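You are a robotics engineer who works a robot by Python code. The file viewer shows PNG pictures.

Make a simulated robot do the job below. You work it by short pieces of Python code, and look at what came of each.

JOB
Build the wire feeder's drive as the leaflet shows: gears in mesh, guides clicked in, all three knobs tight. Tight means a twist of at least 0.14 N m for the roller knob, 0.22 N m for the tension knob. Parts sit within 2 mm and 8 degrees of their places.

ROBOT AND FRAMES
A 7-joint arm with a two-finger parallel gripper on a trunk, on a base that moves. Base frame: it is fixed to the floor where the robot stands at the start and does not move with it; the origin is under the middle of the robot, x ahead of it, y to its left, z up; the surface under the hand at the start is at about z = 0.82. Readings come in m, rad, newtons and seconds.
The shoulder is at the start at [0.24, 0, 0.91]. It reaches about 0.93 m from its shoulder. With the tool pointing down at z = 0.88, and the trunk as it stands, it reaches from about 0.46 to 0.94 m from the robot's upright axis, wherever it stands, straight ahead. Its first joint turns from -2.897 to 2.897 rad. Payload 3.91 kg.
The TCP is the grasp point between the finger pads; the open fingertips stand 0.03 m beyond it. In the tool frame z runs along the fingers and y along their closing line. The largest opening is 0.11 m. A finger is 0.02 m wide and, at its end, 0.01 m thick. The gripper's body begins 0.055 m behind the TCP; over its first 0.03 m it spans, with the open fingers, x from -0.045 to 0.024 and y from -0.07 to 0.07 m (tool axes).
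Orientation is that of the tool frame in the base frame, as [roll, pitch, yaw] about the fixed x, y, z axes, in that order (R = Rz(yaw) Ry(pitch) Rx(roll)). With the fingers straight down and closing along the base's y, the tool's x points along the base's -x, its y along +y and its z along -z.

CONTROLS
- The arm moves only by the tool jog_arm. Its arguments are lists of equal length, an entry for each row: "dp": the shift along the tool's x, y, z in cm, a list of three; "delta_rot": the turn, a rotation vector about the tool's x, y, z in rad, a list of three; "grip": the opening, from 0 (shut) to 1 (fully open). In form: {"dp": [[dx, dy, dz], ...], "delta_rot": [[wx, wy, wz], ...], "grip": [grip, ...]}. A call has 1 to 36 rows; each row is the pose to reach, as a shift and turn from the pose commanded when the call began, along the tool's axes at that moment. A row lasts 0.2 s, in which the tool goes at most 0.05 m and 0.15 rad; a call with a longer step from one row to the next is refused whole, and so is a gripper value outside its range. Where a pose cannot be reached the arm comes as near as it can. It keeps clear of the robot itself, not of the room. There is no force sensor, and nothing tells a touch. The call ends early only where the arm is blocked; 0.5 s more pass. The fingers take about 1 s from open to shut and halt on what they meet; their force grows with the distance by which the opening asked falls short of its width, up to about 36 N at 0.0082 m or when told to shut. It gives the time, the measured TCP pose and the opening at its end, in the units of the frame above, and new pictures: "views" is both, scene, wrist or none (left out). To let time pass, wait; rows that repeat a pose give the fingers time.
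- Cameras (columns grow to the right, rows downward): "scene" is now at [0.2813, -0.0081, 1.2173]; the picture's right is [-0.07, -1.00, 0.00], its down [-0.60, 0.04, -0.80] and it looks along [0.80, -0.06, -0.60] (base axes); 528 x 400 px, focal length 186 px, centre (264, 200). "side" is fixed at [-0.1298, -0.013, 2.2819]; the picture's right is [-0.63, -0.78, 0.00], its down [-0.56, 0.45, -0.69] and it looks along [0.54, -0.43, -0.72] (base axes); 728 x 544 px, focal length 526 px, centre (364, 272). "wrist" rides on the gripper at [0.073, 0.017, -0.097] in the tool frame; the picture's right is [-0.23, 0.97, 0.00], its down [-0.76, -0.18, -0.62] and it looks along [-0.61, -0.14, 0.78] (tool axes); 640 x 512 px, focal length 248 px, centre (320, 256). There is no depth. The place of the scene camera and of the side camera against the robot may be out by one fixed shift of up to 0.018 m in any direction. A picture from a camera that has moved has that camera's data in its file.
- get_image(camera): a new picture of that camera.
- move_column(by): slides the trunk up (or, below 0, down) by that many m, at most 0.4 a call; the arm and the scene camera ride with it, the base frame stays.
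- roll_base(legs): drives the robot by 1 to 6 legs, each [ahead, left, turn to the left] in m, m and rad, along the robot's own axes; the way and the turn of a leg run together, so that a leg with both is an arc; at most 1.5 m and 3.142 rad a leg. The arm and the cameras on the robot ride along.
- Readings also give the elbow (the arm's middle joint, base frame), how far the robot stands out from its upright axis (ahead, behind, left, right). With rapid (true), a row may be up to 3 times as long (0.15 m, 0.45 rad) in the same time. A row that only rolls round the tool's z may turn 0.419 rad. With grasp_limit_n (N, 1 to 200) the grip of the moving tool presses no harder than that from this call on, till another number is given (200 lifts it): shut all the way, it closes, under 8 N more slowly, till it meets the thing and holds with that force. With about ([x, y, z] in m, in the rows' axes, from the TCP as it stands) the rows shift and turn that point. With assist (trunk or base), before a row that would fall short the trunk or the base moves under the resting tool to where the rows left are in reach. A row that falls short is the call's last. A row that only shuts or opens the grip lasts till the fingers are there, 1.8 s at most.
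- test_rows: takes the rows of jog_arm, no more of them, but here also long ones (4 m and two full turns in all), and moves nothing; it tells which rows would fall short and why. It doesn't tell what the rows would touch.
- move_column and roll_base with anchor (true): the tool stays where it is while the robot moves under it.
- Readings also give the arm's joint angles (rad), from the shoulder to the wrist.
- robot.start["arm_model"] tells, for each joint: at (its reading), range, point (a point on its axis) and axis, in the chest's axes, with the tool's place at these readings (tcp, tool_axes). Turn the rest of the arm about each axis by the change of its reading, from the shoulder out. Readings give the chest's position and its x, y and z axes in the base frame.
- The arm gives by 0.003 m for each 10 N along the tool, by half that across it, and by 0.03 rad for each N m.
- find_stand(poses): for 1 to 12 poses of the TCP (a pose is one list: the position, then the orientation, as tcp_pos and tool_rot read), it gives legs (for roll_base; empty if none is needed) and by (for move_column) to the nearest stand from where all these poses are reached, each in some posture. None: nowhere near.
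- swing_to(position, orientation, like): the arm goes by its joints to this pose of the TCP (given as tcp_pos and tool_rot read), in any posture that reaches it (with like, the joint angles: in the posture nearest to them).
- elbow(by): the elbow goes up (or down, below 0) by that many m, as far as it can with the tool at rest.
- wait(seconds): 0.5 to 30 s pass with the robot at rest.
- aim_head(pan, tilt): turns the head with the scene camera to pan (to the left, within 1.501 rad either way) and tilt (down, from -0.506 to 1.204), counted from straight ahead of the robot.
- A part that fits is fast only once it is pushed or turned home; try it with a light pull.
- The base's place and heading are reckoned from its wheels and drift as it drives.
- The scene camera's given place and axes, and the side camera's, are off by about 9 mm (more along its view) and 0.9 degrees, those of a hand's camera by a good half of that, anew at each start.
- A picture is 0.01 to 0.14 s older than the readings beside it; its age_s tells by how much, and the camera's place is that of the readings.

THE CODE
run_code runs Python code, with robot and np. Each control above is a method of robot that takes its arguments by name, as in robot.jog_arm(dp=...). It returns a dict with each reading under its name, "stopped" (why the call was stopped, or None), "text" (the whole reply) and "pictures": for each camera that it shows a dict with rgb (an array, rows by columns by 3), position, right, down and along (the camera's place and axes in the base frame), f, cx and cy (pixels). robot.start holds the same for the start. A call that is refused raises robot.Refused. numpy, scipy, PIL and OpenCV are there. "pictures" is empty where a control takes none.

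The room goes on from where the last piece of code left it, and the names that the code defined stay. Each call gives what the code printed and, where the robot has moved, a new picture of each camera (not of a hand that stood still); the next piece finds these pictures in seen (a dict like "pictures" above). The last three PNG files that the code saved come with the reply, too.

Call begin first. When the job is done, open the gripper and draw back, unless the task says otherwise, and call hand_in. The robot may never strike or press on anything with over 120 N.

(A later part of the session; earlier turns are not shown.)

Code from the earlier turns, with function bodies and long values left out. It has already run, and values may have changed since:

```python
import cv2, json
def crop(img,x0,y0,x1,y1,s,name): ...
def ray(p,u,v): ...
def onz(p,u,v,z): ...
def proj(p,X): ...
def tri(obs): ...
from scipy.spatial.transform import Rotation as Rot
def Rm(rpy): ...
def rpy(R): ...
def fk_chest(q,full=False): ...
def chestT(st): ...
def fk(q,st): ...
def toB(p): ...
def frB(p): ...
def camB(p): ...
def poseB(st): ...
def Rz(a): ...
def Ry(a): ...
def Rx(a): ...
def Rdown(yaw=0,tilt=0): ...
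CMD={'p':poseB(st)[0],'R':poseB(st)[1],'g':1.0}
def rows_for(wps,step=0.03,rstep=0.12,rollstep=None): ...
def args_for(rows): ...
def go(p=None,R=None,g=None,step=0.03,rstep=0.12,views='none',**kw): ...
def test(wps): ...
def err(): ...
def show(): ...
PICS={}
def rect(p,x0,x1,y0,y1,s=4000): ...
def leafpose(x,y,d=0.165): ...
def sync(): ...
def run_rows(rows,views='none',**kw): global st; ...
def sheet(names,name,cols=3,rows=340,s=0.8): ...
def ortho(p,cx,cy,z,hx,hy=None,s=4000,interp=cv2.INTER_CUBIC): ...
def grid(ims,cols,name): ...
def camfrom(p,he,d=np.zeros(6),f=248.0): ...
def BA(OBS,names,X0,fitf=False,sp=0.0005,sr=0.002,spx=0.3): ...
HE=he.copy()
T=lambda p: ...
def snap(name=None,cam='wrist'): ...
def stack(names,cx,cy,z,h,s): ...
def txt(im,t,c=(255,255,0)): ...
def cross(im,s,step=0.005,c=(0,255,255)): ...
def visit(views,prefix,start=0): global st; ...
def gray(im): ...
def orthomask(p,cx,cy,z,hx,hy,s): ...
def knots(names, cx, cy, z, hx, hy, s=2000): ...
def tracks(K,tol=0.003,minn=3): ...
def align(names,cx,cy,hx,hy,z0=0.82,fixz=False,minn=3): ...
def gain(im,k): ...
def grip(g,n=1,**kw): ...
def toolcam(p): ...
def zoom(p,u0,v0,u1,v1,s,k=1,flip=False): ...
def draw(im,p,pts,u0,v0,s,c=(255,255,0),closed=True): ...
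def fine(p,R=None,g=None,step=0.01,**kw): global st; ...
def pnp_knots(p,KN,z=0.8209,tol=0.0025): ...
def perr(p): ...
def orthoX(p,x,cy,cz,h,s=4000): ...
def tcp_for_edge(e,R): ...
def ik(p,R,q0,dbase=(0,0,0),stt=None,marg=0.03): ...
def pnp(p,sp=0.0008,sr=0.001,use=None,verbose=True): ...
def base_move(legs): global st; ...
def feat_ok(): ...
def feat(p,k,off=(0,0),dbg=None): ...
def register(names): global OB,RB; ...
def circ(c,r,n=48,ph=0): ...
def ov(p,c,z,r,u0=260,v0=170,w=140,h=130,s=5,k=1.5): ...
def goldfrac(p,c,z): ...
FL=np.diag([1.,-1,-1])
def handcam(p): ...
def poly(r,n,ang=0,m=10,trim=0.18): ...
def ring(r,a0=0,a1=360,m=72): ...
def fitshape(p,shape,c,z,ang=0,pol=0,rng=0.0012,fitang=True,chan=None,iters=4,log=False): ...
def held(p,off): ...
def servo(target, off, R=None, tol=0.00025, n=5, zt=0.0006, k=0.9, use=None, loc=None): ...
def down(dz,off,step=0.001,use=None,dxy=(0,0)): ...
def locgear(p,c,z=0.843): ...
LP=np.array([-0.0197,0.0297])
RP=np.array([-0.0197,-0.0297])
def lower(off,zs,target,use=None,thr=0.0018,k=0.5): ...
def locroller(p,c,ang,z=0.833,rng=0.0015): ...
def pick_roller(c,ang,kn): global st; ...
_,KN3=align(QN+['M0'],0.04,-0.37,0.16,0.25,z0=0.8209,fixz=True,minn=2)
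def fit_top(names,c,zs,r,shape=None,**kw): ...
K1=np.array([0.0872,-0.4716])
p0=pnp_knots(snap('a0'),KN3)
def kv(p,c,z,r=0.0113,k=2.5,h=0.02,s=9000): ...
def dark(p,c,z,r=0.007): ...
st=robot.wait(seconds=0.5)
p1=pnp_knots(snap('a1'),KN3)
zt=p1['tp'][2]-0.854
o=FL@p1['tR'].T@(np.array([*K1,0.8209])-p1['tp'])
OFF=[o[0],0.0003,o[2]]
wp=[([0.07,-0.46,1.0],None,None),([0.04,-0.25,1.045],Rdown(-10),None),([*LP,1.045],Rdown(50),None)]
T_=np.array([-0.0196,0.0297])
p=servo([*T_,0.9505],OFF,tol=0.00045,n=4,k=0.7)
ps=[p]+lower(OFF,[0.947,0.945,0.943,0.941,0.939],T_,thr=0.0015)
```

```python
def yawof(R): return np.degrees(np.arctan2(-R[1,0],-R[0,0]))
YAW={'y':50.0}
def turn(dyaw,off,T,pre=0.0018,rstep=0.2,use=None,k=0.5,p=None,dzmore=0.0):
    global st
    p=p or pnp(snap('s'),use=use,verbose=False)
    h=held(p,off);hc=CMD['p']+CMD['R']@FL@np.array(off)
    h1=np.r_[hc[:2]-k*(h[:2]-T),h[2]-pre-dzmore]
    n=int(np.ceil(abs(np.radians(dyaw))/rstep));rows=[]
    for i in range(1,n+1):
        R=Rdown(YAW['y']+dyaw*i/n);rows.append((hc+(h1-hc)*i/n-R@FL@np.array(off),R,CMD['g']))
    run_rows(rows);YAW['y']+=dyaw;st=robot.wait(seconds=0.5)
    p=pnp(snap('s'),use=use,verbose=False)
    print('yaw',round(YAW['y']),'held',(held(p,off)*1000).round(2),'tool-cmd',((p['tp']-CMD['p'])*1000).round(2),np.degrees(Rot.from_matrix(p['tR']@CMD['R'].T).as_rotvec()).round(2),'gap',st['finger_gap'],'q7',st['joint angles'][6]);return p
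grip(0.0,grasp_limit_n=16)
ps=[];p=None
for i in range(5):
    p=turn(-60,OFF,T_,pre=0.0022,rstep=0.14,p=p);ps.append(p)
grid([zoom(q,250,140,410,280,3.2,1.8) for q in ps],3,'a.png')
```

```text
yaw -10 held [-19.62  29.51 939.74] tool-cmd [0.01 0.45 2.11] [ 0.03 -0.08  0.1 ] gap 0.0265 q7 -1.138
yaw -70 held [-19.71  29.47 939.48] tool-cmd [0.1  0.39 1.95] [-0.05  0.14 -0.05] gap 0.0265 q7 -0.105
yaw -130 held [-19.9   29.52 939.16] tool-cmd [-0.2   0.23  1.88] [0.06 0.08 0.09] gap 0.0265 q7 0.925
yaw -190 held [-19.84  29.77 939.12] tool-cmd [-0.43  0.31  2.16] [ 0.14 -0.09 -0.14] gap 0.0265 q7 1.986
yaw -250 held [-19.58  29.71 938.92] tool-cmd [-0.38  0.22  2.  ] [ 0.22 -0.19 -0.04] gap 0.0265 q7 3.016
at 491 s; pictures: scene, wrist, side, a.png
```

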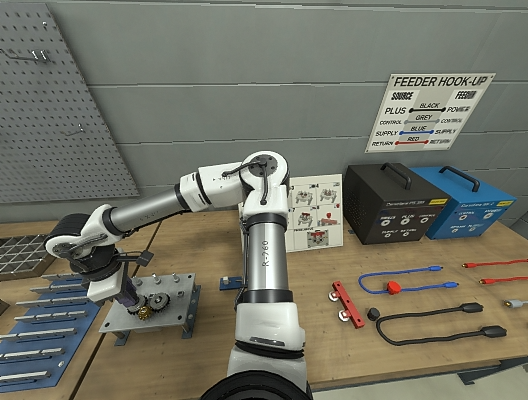

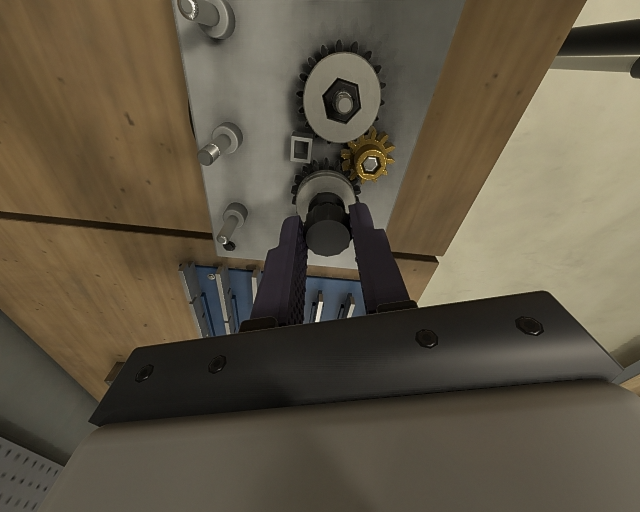

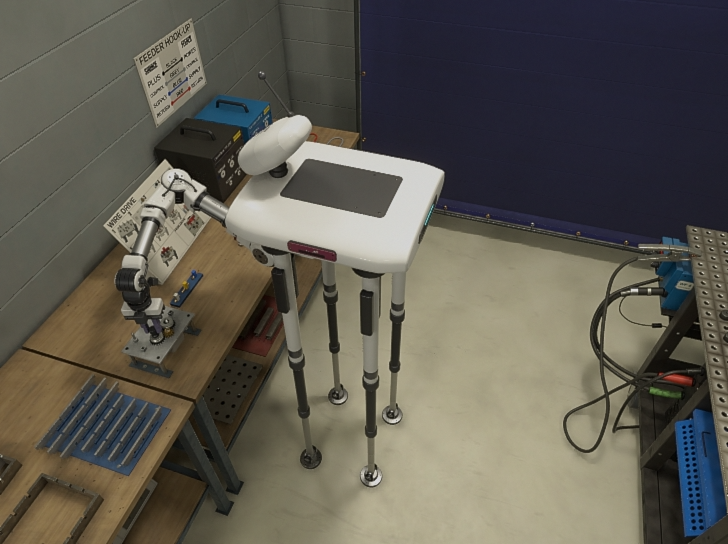

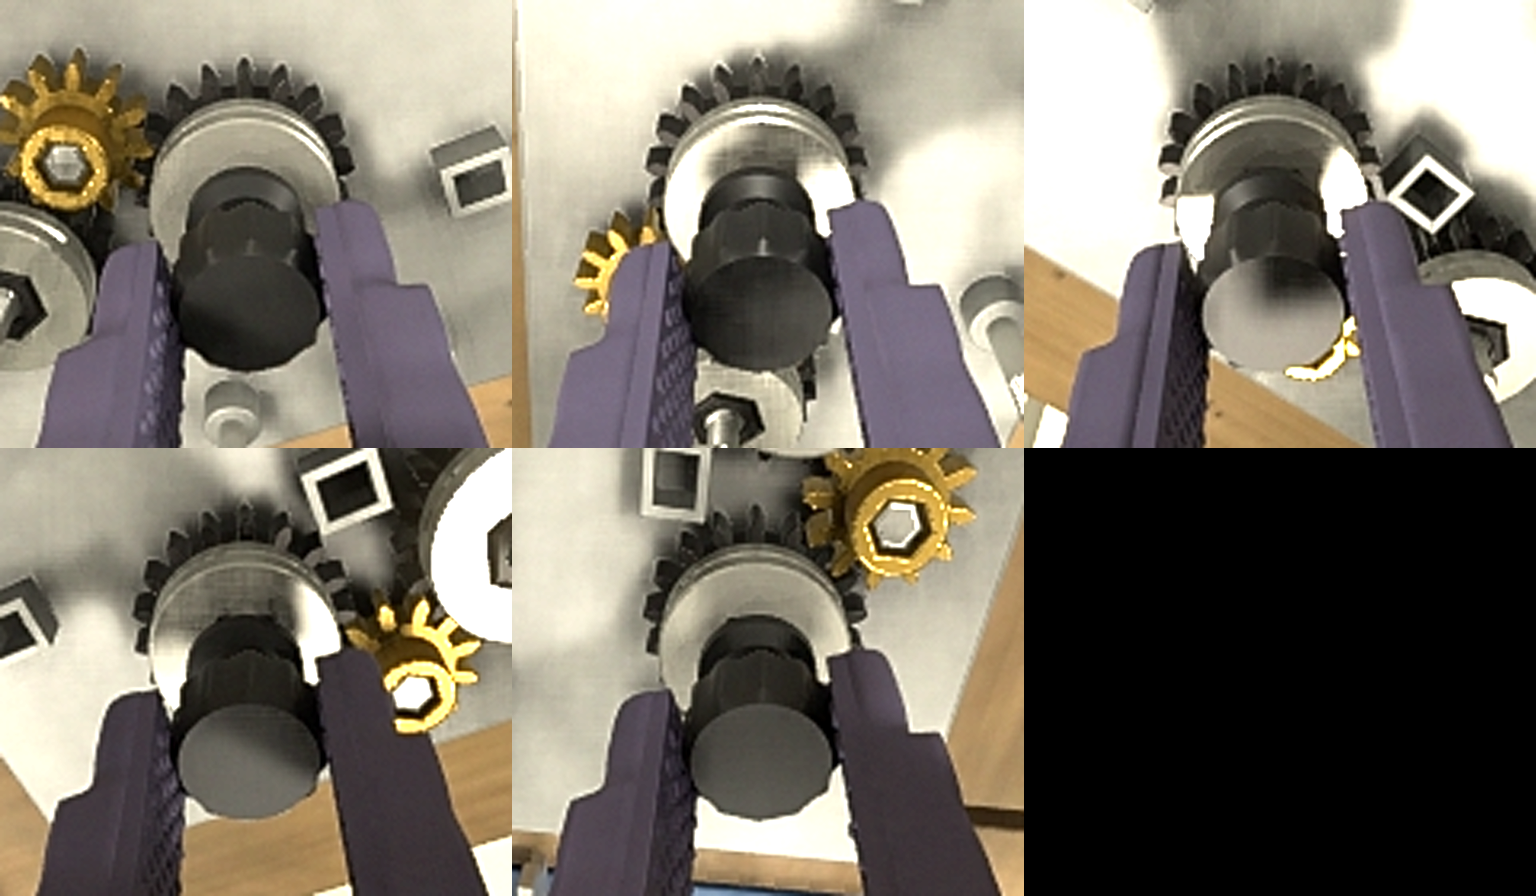

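```python
p=down(-0.0045,OFF)
def rewind(y1,off,T,gopen,force,zknob=None):
    global st
    p=pnp(snap('s'),verbose=False);h=held(p,off);hc=CMD['p']+CMD['R']@FL@np.array(off)
    z=h[2] if zknob is None else zknob
    hc[2]=z;fine(hc-CMD['R']@FL@np.array(off),step=0.002)
    grip(gopen,n=2)
    d=y1-YAW['y'];n=int(np.ceil(abs(np.radians(d))/0.3));rows=[]
    for i in range(1,n+1):
        R=Rdown(YAW['y']+d*i/n);rows.append((hc-R@FL@np.array(off),R,gopen))
    run_rows(rows);YAW['y']=y1;st=robot.wait(seconds=0.5)
    for it in range(2):
        p=pnp(snap('s'),verbose=False);e=held(p,off)-np.r_[T,z];print(' regrasp err',(e*1000).round(2))
        if np.hypot(*e[:2])<0.0007 and abs(e[2])<0.001: break
        fine(CMD['p']-0.8*e,step=0.002)
    grip(0.0,grasp_limit_n=force);st=robot.wait(seconds=0.5)
    return pnp(snap('s'),verbose=False)
def hv(p,off,zt,r=0.0113,k=2.5,h=0.018,s=8500): return kv(handcam(p),off,-zt,r,k,h,s)
ps=[]
for s_ in range(2):
    p=rewind(80,OFF,T_,0.31,16);ps.append(p)
    for i in range(3):
        p=turn(-100,OFF,T_,pre=0.001,rstep=0.14,p=p);ps.append(p)
grid([hv(q,OFF,zt) for q in ps],4,'a.png')
```

```text
held [-19.55  29.68 938.97] tool-cmd [-0.29  0.36 -2.45] [ 0.01 -0.12  0.15] gap 0.0265
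 regrasp err [ 0.04 -0.51  1.16]
 regrasp err [-0.01 -0.56  0.39]
yaw -20 held [-20.13  29.76 938.92] tool-cmd [-0.49 -0.21  0.5 ] [-0.01  0.33 -0.15] gap 0.0262 q7 -0.93
yaw -120 held [-19.73  29.94 938.45] tool-cmd [-0.51  0.1   0.53] [-0.13  0.14  0.19] gap 0.0262 q7 0.799
yaw -220 held [-19.45  29.48 938.27] tool-cmd [-0.33 -0.5   0.82] [ 0.17  0.1  -0.09] gap 0.0262 q7 2.525
 regrasp err [0.49 0.46 1.21]
 regrasp err [0.21 0.4  0.66]
yaw -20 held [-19.33  29.53 938.99] tool-cmd [-0.    0.24  0.66] [ 0.05 -0.13  0.26] gap 0.0261 q7 -0.937
yaw -120 held [-19.98  29.19 938.55] tool-cmd [-0.5  -0.12  0.57] [-0.01 -0.11  0.1 ] gap 0.0261 q7 0.798
yaw -220 held [-20.1   30.01 938.19] tool-cmd [-0.74  0.39  0.63] [ 0.04 -0.03  0.02] gap 0.0261 q7 2.512
at 534 s; pictures: scene, wrist, side, a.png
```

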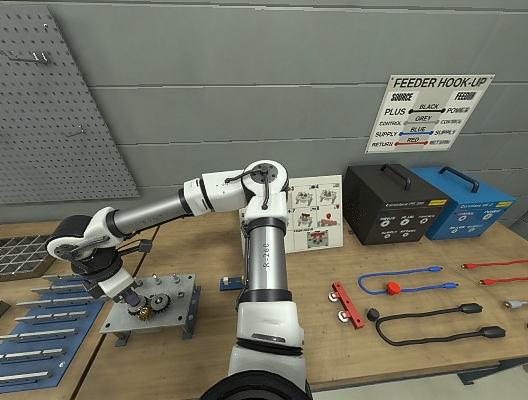

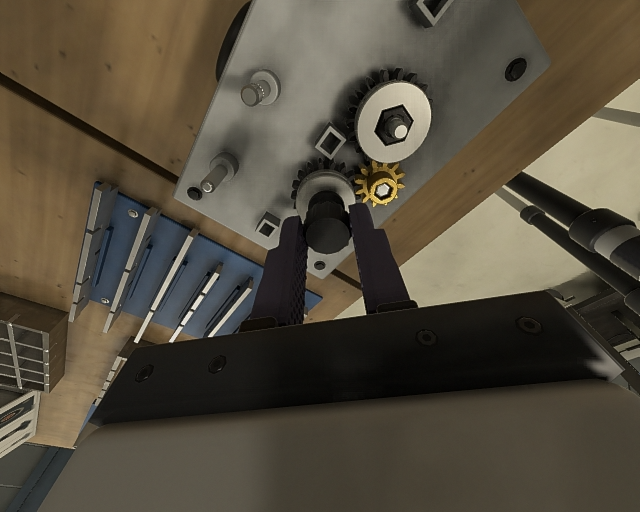

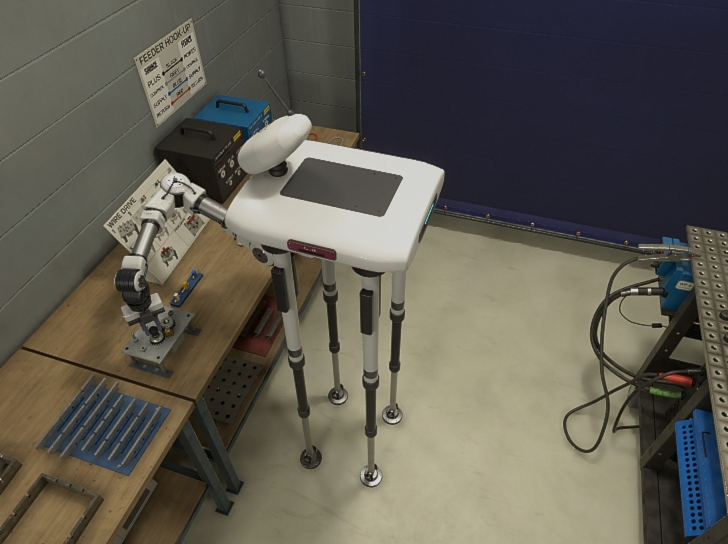

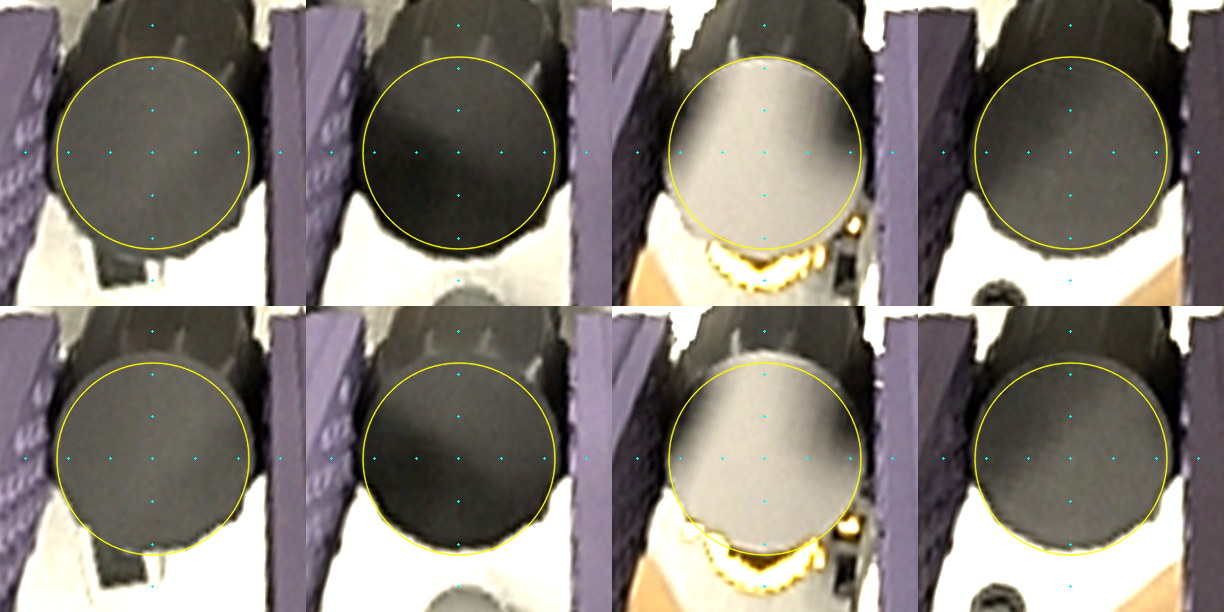

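```python
p=rewind(80,OFF,T_,0.31,16,zknob=0.9363);ps=[p];print(held(p,OFF))
for i in range(6):
    p=turn(-50,OFF,T_,pre=0.0008,rstep=0.11,p=p);ps.append(p)
grid([hv(q,OFF,zt) for q in ps],4,'a.png')
```

```text
regrasp err [-0.56  0.58  0.92]
 regrasp err [0.49 0.02 0.54]
[-0.0195  0.0297  0.9372]
yaw 30 held [-19.6   29.67 937.08] tool-cmd [-0.67  0.53  0.73] [ 0.04 -0.05  0.01] gap 0.0261 q7 -1.799
yaw -20 held [-19.72  29.61 936.92] tool-cmd [-0.8   0.48  0.64] [ 0.01 -0.06  0.04] gap 0.0261 q7 -0.93
yaw -70 held [-19.81  29.64 936.79] tool-cmd [-0.85  0.38  0.67] [0.11 0.07 0.11] gap 0.0261 q7 -0.068
yaw -120 held [-20.16  29.04 937.65] tool-cmd [-1.08 -0.01  1.65] [-0.17  0.32  0.53] gap 0.0261 q7 0.784
yaw -170 held [-19.39  29.82 938.63] tool-cmd [-0.67  0.11  1.78] [0.2  0.24 0.04] gap 0.026 q7 1.653
yaw -220 held [-19.45  29.39 939.39] tool-cmd [-0.76  0.1   1.56] [-0.22  0.08  0.48] gap 0.0264 q7 2.503
at 559 s; pictures: scene, wrist, side, a.png
```

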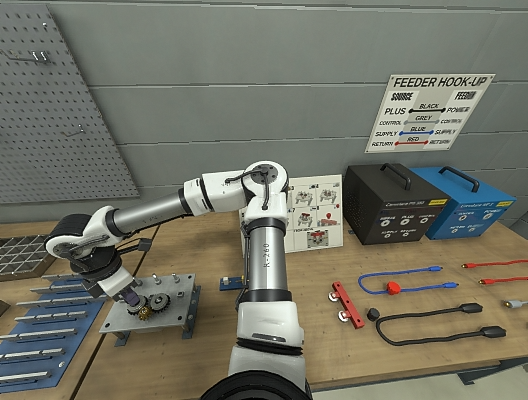

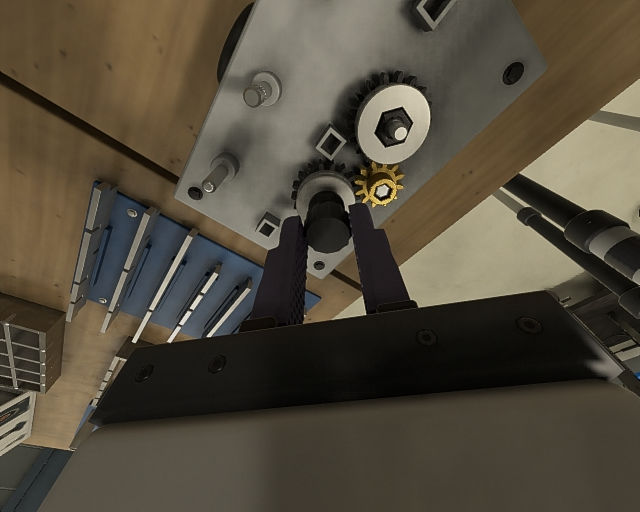

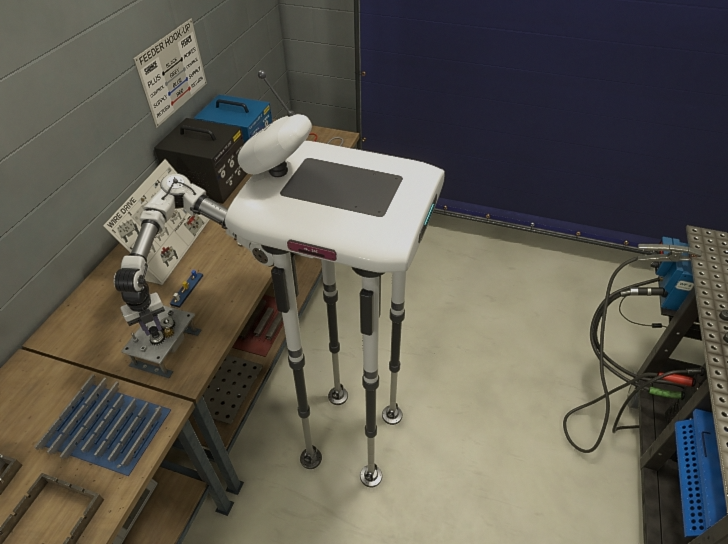

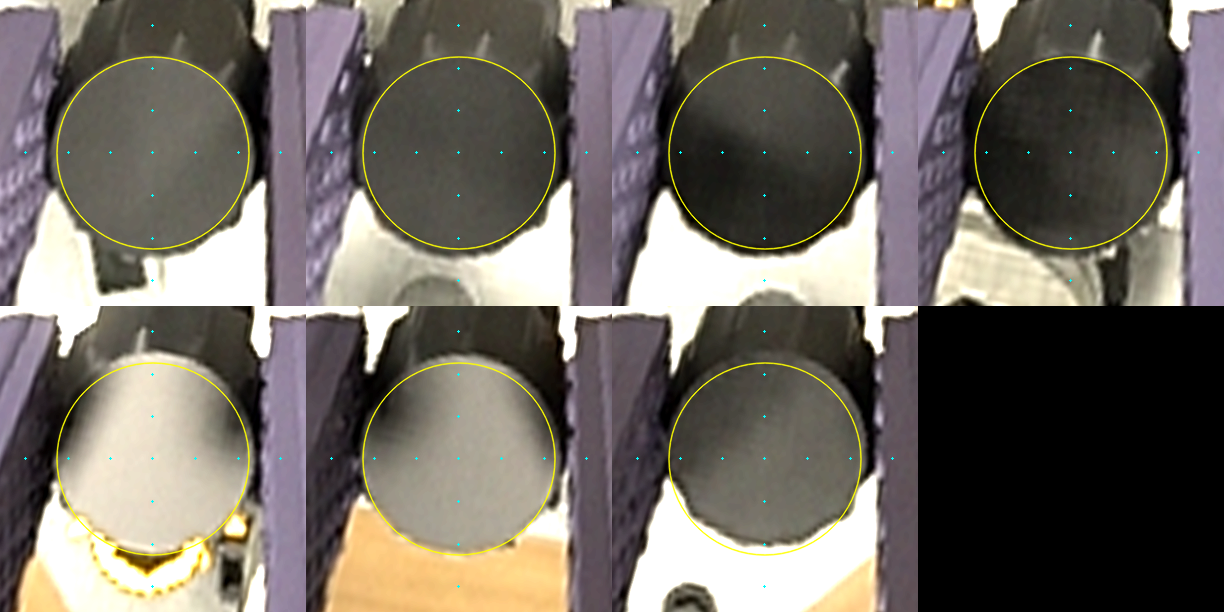

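```python
def yawerr(p): return np.degrees(Rot.from_matrix(p['tR']@CMD['R'].T).as_rotvec())[2]
def pn(use=None): return pnp(snap('s'),sr=0.003,use=use,verbose=False)
def torque_test(off,T,y0,force,gopen,zknob,steps=(1.5,1.5,1.5,2,2,3),use=None):
    global st
    rewind(y0,off,T,gopen,force,zknob=zknob);p=pn(use);L=[yawerr(p)];Q=[st['joint angles'][6]];ps=[p]
    hc=CMD['p']+CMD['R']@FL@np.array(off)
    for d in steps:
        YAW['y']-=d;R=Rdown(YAW['y']);go(hc-R@FL@np.array(off),R,rstep=0.015);st=robot.wait(seconds=0.5);p=pn(use);L.append(yawerr(p));ps.append(p)
    grip(gopen,n=2);st=robot.wait(seconds=0.5);p=pn(use);ps.append(p);fr=yawerr(p)
    print('lag deg',np.round(L,2),'free',round(fr,2),'-> torque N m',round(np.radians(L[-1]-fr)/0.03,2));return ps
p=pn();a=yawerr(p);grip(0.31,n=2);st=robot.wait(seconds=0.5);p=pn();b=yawerr(p);print(a,b,np.radians(a-b)/0.03)
ps=torque_test(OFF,T_,-170,16,0.31,0.9360)
grid([hv(q,OFF,zt) for q in ps],4,'a.png')
```

```text
0.4472031337970105 0.12436733954122962 0.18781825176847908
 regrasp err [-0.27 -0.34  1.6 ]
 regrasp err [ 0.75 -0.41  0.6 ]
lag deg [0.12 0.29 0.42 0.72 0.57 0.48 0.76] free 0.23 -> torque N m 0.31
at 577 s; pictures: scene, wrist, side, a.png
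```

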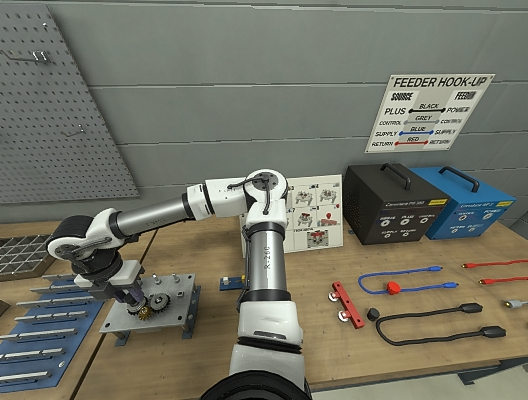

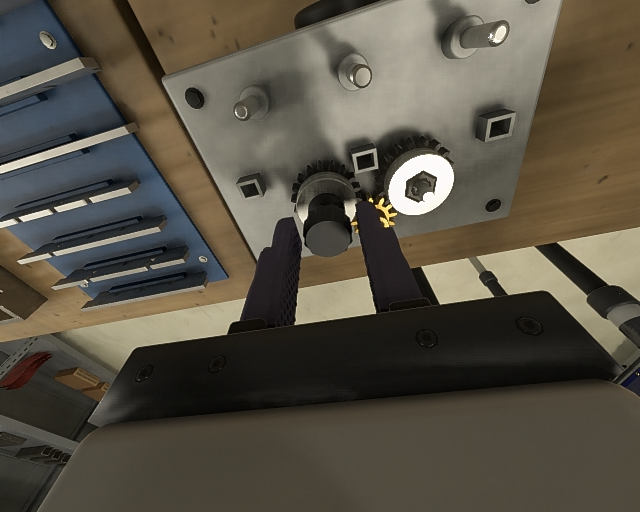

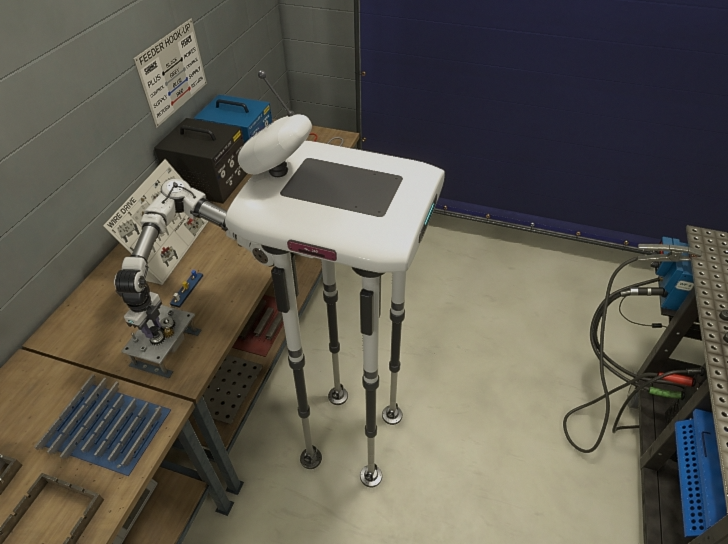

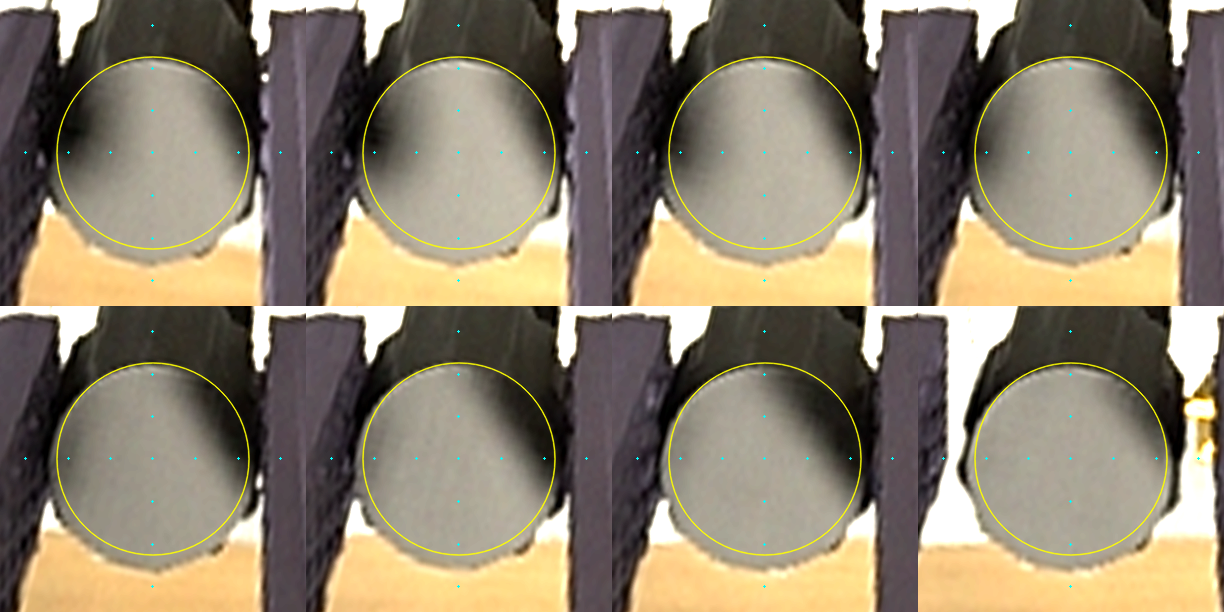

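```python
go(CMD['p']+[0,0,0.05],step=0.008);grip(0.8)
SN=visit([(-180,0,[-0.06,0.02,1.04]),(-90,-25,[-0.02,0.02,1.035]),(-30,0,[0.0,0.0,1.04])],'S')
for n in SN: PICS[n]=pnp(PICS[n])
grid([kv(PICS[n],LP,z,r,k=1.8) for z,r in ((0.969,0.0113),(0.936,0.0117)) for n in SN],3,'b.png')
CMD['p']=PICS[SN[-1]]['tp'].copy()
run_rows(rows_for([([0.03,-0.3,1.04],Rdown(-60),None),([0.0,-0.52,0.97],Rdown(-90),None)]))
UN=visit([(-90,0,[-0.04,-0.59,0.93]),(-60,0,[-0.06,-0.64,0.93]),(-130,0,[-0.07,-0.645,0.93]),(-180,0,[-0.07,-0.62,0.93]),(-180,0,[-0.02,-0.73,0.935]),(-120,0,[-0.0,-0.74,0.935]),(-75,0,[0.0,-0.73,0.935])],'U')
sheet(UN,'a.png')
```

```text
t 581.8 p [-0.0617  0.0221  1.0394] err mm [-1.7  2.1 -0.6] deg [-0.09  0.06  0.09] gap 0.088 q [0.22, 1.899, -1.422, 2.142, -1.216, 1.517, 1.913]
t 585.6 p [-0.0203  0.0205  1.0352] err mm [-0.3  0.5  0.2] deg [-0.21  0.08  0.06] gap 0.088 q [-0.014, 1.897, -1.592, 1.841, -1.152, 1.892, 0.253]
t 588.5 p [-0.0004  0.0011  1.0414] err mm [-0.4  1.1  1.4] deg [-0.02  0.14  0.1 ] gap 0.088 q [0.284, 1.742, -1.36, 2.049, -1.318, 1.676, -0.846]
feat [2, 3, 4, 6] rms 0.06 d [-0.42  0.31  0.45] [0.01 0.01 0.02]
feat [3, 6] rms 0.08 d [ 1.39 -0.57  0.93] [-0.01 -0.02 -0.  ]
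feat [0, 1, 3, 4, 5, 6] rms 0.05 d [ 2.12 -0.3   0.78] [-0.01 -0.01  0.04]
t 594.2 p [-0.0398 -0.5906  0.9311] err mm [ 0.2 -0.6  1.1] deg [-0.11  0.21  0.16] gap 0.088 q [1.894, 1.56, -1.553, 2.129, -1.573, 1.593, -1.361]
t 596.1 p [-0.0583 -0.6402  0.9322] err mm [ 1.7 -0.2  2.2] deg [0.03 0.06 0.07] gap 0.088 q [1.957, 1.566, -1.541, 2.037, -1.562, 1.599, -2.039]
t 599.2 p [-0.0689 -0.6445  0.9304] err mm [1.1 0.5 0.4] deg [0.06 0.07 0.05] gap 0.088 q [1.988, 1.58, -1.545, 2.042, -1.55, 1.59, -0.84]
t 601.7 p [-0.0695 -0.6208  0.9313] err mm [ 0.5 -0.8  1.3] deg [ 0.09  0.06 -0.03] gap 0.088 q [1.99, 1.58, -1.55, 2.114, -1.553, 1.585, 0.099]
t 603.6 p [-0.0189 -0.7304  0.9363] err mm [ 1.1 -0.4  1.3] deg [-0.03 -0.    0.09] gap 0.088 q [1.813, 1.571, -1.545, 1.676, -1.569, 1.597, -0.162]
t 606.2 p [ 0.0017 -0.7406  0.9353] err mm [ 1.7 -0.6  0.3] deg [ 0.07  0.   -0.21] gap 0.088 q [1.749, 1.58, -1.553, 1.592, -1.56, 1.59, -1.223]
t 608.4 p [ 0.0014 -0.7293  0.9364] err mm [1.4 0.7 1.4] deg [-0.1  -0.06  0.23] gap 0.088 q [1.759, 1.576, -1.548, 1.63, -1.566, 1.593, -1.986]
at 608 s; pictures: scene, wrist, side, b.png, a.png
```

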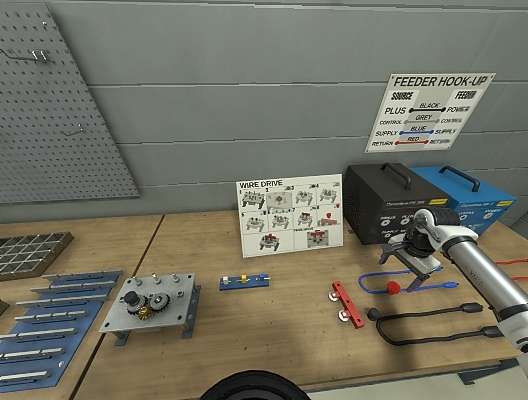

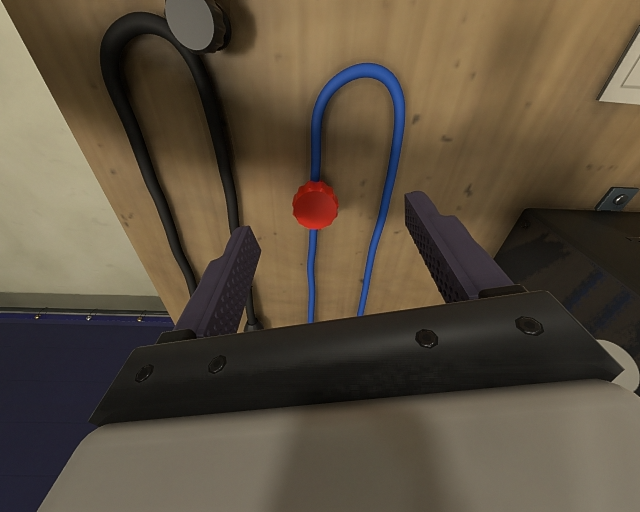

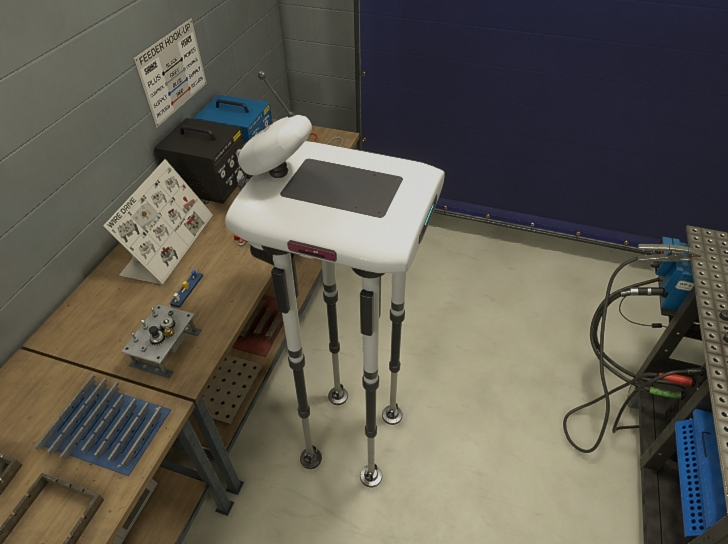

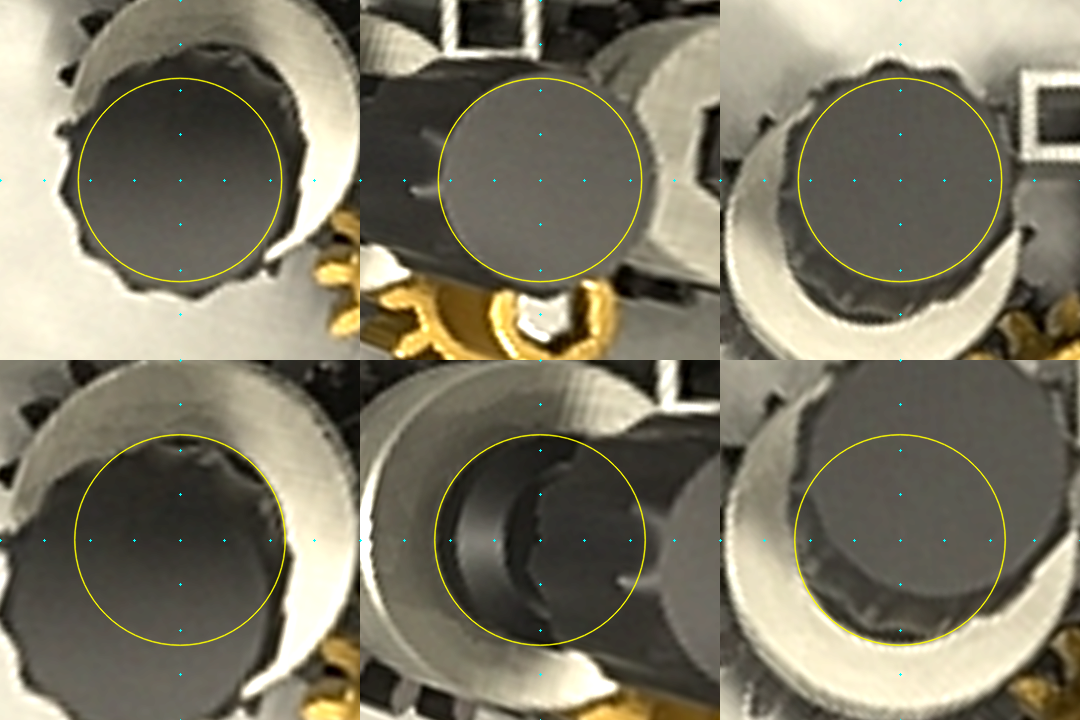

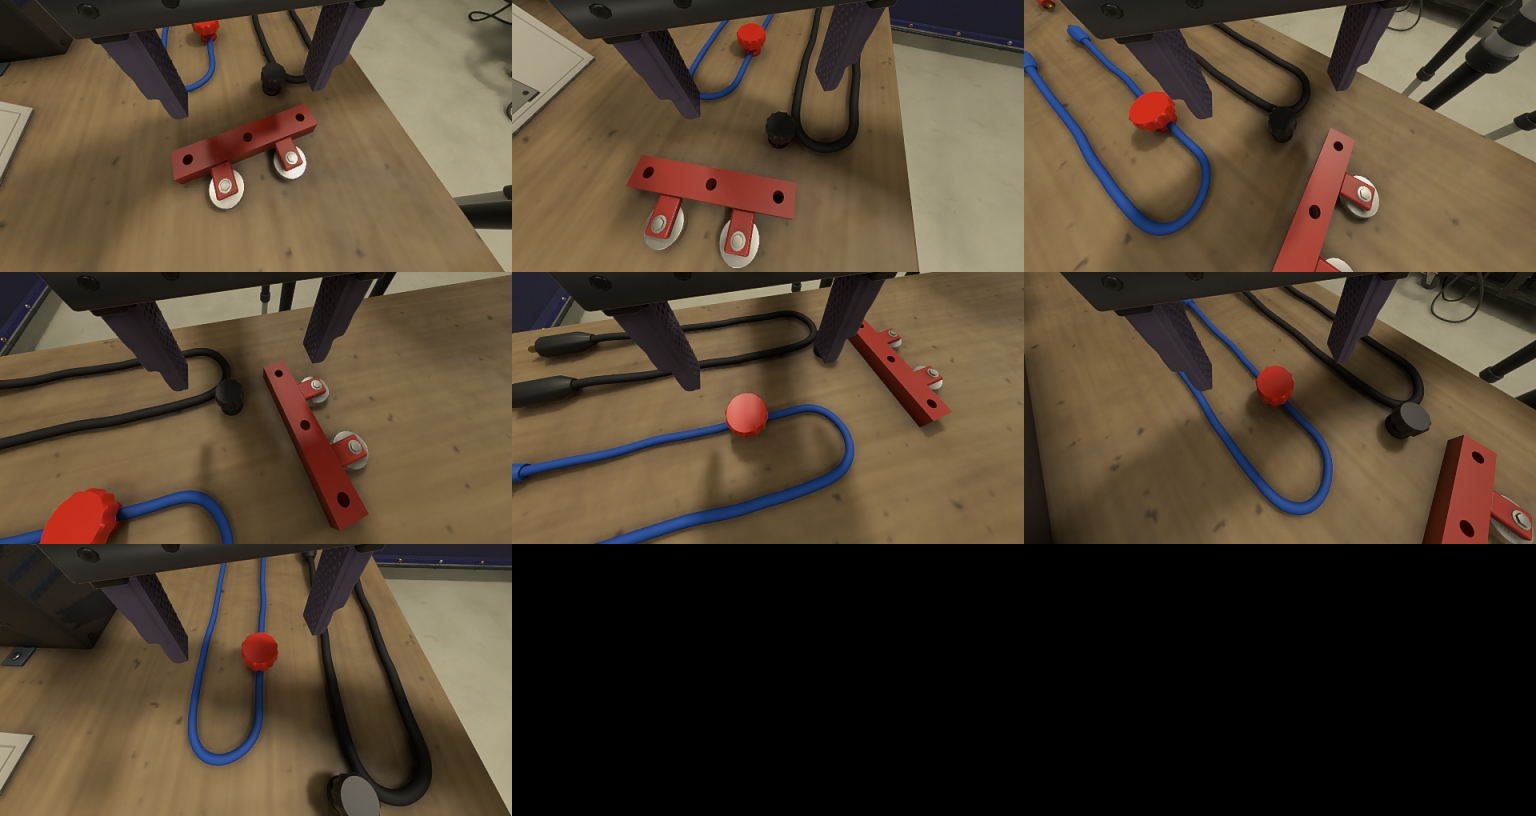

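```python
for n in ['M1','M2','Q7']: PICS[n+'b']=camfrom(PICS[n],HE)
_,KN4=align(UN+['M1b','M2b'],-0.02,-0.65,0.16,0.2,z0=0.8209,fixz=True,minn=2)
sx=lambda x,y,c,r:(640-(x-512*c)/0.8,340-(y-272*r)/0.8)
K2,_r=tri([(PICS['U1'],*sx(780,125,1,0)),(PICS['U2'],*sx(1281,119,2,0)),(PICS['U3'],*sx(230,390,0,1)),(PICS['U5'],*sx(1414,416,2,1))]);print(K2,_r)
KR,_r=tri([(PICS['U6'],*sx(259,650,0,2)),(PICS['U4'],*sx(747,412,1,1)),(PICS['U5'],*sx(1275,382,2,1))]);print(KR,_r)
for a in [((188,159),(648,172),(343,499)),((247,137),(711,184),(305,425)),((300,117),(778,197),(278,373))]:
    print(tri([(PICS['U0'],*sx(*a[0],0,0)),(PICS['U1'],*sx(*a[1],1,0)),(PICS['U3'],*sx(*a[2],0,1))]))
grid([kv(PICS[n],K2,0.854) for n in ['U0','U1','U3','U5']]+[kv(PICS[n],K2,0.821,0.0117) for n in ['U0','U1','U3','U5']],4,'a.png')
```

```text
tracks 58
[21, 21, 26, 17, 26, 24, 18, 32, 19]
z 0.8208998376137152 med px 0.05985042991488854
[[-0.03 -0.05  1.03  0.02  0.03  0.02]
 [-0.03 -1.02  0.34 -0.05  0.03 -0.03]
 [ 0.74 -0.15 -0.61 -0.01 -0.02 -0.05]
 [ 1.05 -0.21  0.14  0.01  0.04  0.04]
 [-0.7  -1.15 -0.15 -0.02  0.03  0.05]
 [-1.18  0.6   0.62 -0.01  0.01  0.  ]
 [ 0.06  1.31  0.29  0.   -0.03  0.01]
 [-0.04 -0.06 -0.87  0.06 -0.03 -0.04]
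 [ 0.04  1.14  0.01  0.02 -0.    0.01]]
[-0.0743 -0.6422  0.8539] [array([-0.1,  0.7]), array([-2. ,  0.4]), array([ 1.3, -1.8]), array([-0.8, -0.5])]
[-0.0064 -0.7486  0.8545] [array([-0.7,  1.3]), array([-0.4, -0.4]), array([-0.4, -1. ])]
(array([ 0.0203, -0.5741,  0.8438]), [array([0.1, 0.2]), array([-0.5, -0. ]), array([-0.5, -0.3])])
(array([-0.0332, -0.5818,  0.843 ]), [array([-0.5,  0.2]), array([0.1, 0.1]), array([-0.2, -0.4])])
(array([-0.0877, -0.5897,  0.8432]), [array([-0.1,  0.1]), array([-0.7,  0.6]), array([-0.6, -0.4])])
at 608 s; pictures: a.png
```

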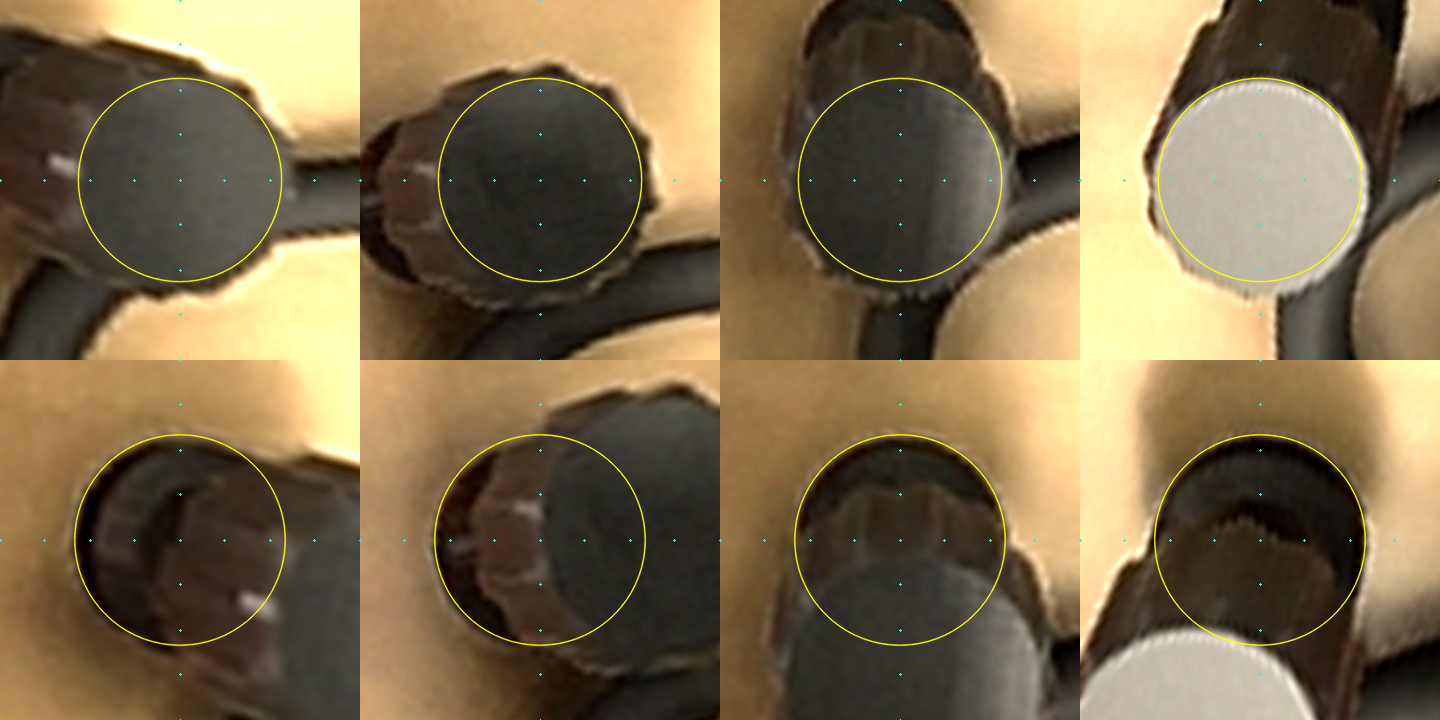

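```python
K2=np.array([-0.0746,-0.6423])
go([*K2,0.93],Rdown(-81),0.38);fine([*K2,0.891],step=0.005);p0=pnp_knots(snap('a0'),KN4);perr(p0);print(dark(p0,K2,0.854))
CMD['p']=p0['tp'].copy()
if dark(p0,K2,0.854)[1]<6:
    fine([*K2,0.8695],step=0.003);p1=pnp_knots(snap('a1'),KN4);perr(p1)
    grid([kv(p0,K2,0.8545),kv(p1,K2,0.8545),kv(p1,K2,0.821,0.0117)],3,'a.png')
```

```text
knots 8 d [ 0.32 -1.04  0.54]
tool [-0.0737 -0.6437  0.8926] minus cmd mm [ 0.91 -1.38  1.61] deg [-0.19  0.21  0.03]
(np.float32(15.385204), np.float64(1.3901439762735983))
knots 5 d [ 0.31  0.08 -0.02]
tool [-0.0752 -0.6423  0.87  ] minus cmd mm [-0.6   0.04  0.51] deg [-0.22  0.19  0.05]
at 615 s; pictures: scene, wrist, side, a.png
```

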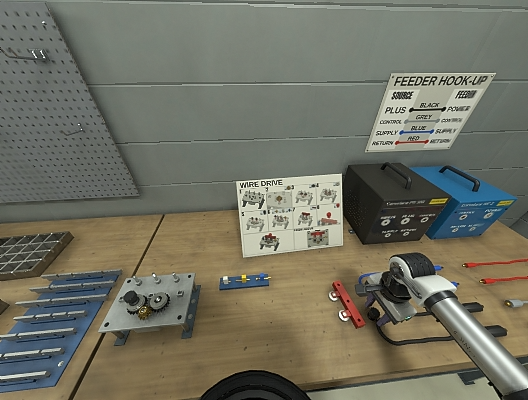

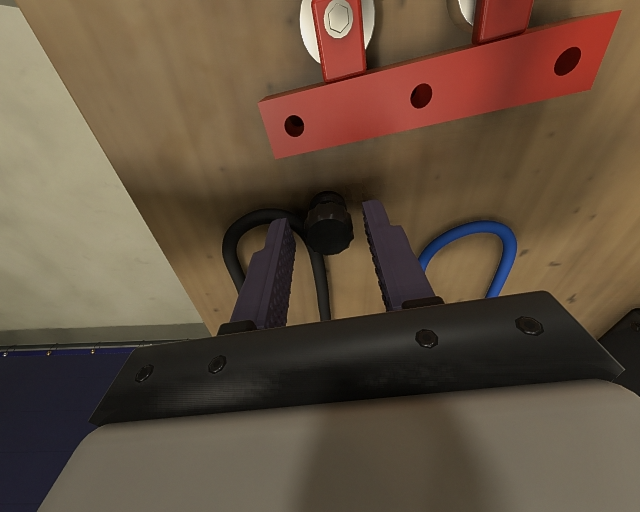

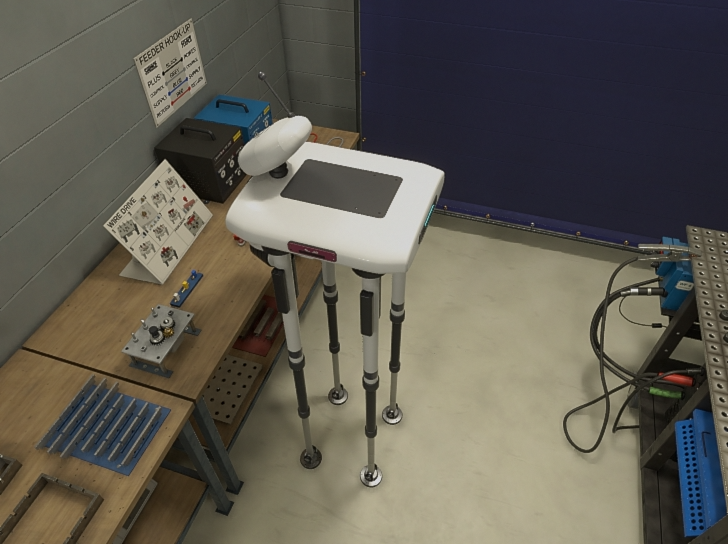

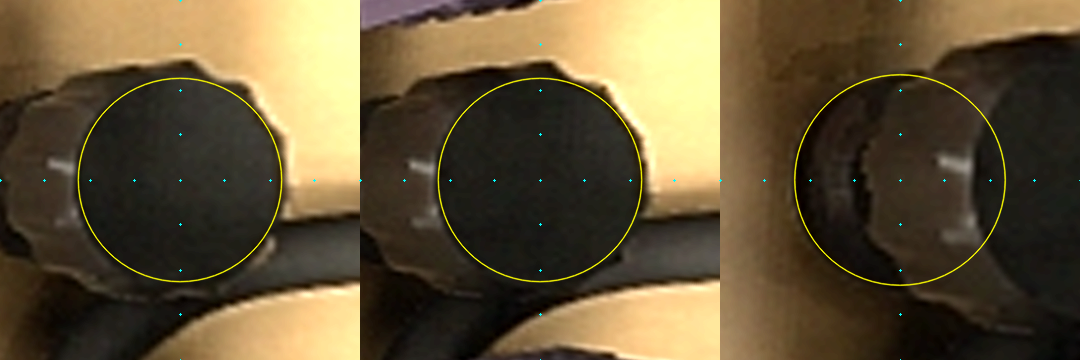

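```python
grip(0.0,grasp_limit_n=200);st=robot.wait(seconds=0.5);show();p1=pnp_knots(snap('a1'),KN4);perr(p1)
zt=p1['tp'][2]-0.854;o=FL@p1['tR'].T@(np.array([*K2,0.8209])-p1['tp']);print('zt',zt,'bottom in hand',o)
OFF=[o[0],0.0003,o[2]]
go([*K2,0.89],step=0.004)
wp=[([-0.06,-0.63,1.0],None,None),([0.02,-0.45,1.045],Rdown(-60),None),([0.04,-0.25,1.045],Rdown(-10),None),([*RP,1.045],Rdown(70),None)]
print(test(wp));run_rows(rows_for(wp));fine([*RP,1.01],step=0.01);show();YAW['y']=70.0
p=pnp(snap('a'));perr(p);CMD['p']=p['tp'].copy()
grid([kv(handcam(q),OFF,z,r) for q in (p1,p) for z,r in ((-zt,0.0113),(OFF[2],0.0117))],4,'b.png')
```

```text
t 616.1 p [-0.0745 -0.6414  0.8692] err mm [ 0.1  0.9 -0.3] deg [-0.09  0.19 -0.08] gap 0.0258 q [2.002, 1.499, -1.674, 2.056, -1.686, 1.517, -1.691]
knots 7 d [0.31 0.21 0.03]
tool [-0.0752 -0.6422  0.8702] minus cmd mm [-0.65  0.08  0.68] deg [-0.23  0.17  0.06]
zt 0.01617554886264594 bottom in hand [-0.     -0.0008 -0.0493]
every row is in reach
t 626.2 p [-0.0202 -0.0292  1.0084] err mm [-0.5  0.5 -1.6] deg [-0.15  0.09  0.02] gap 0.0258 q [0.367, 1.703, -1.391, 2.187, -1.356, 1.642, -2.545]
feat [0, 1, 2, 3, 6] rms 0.07 d [0.13 0.29 0.35] [-0.05  0.   -0.  ]
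tool [-0.0207 -0.0286  1.0089] minus cmd mm [-0.99  1.06 -1.12] deg [-0.11  0.04  0.04]
at 626 s; pictures: scene, wrist, side, b.png
```

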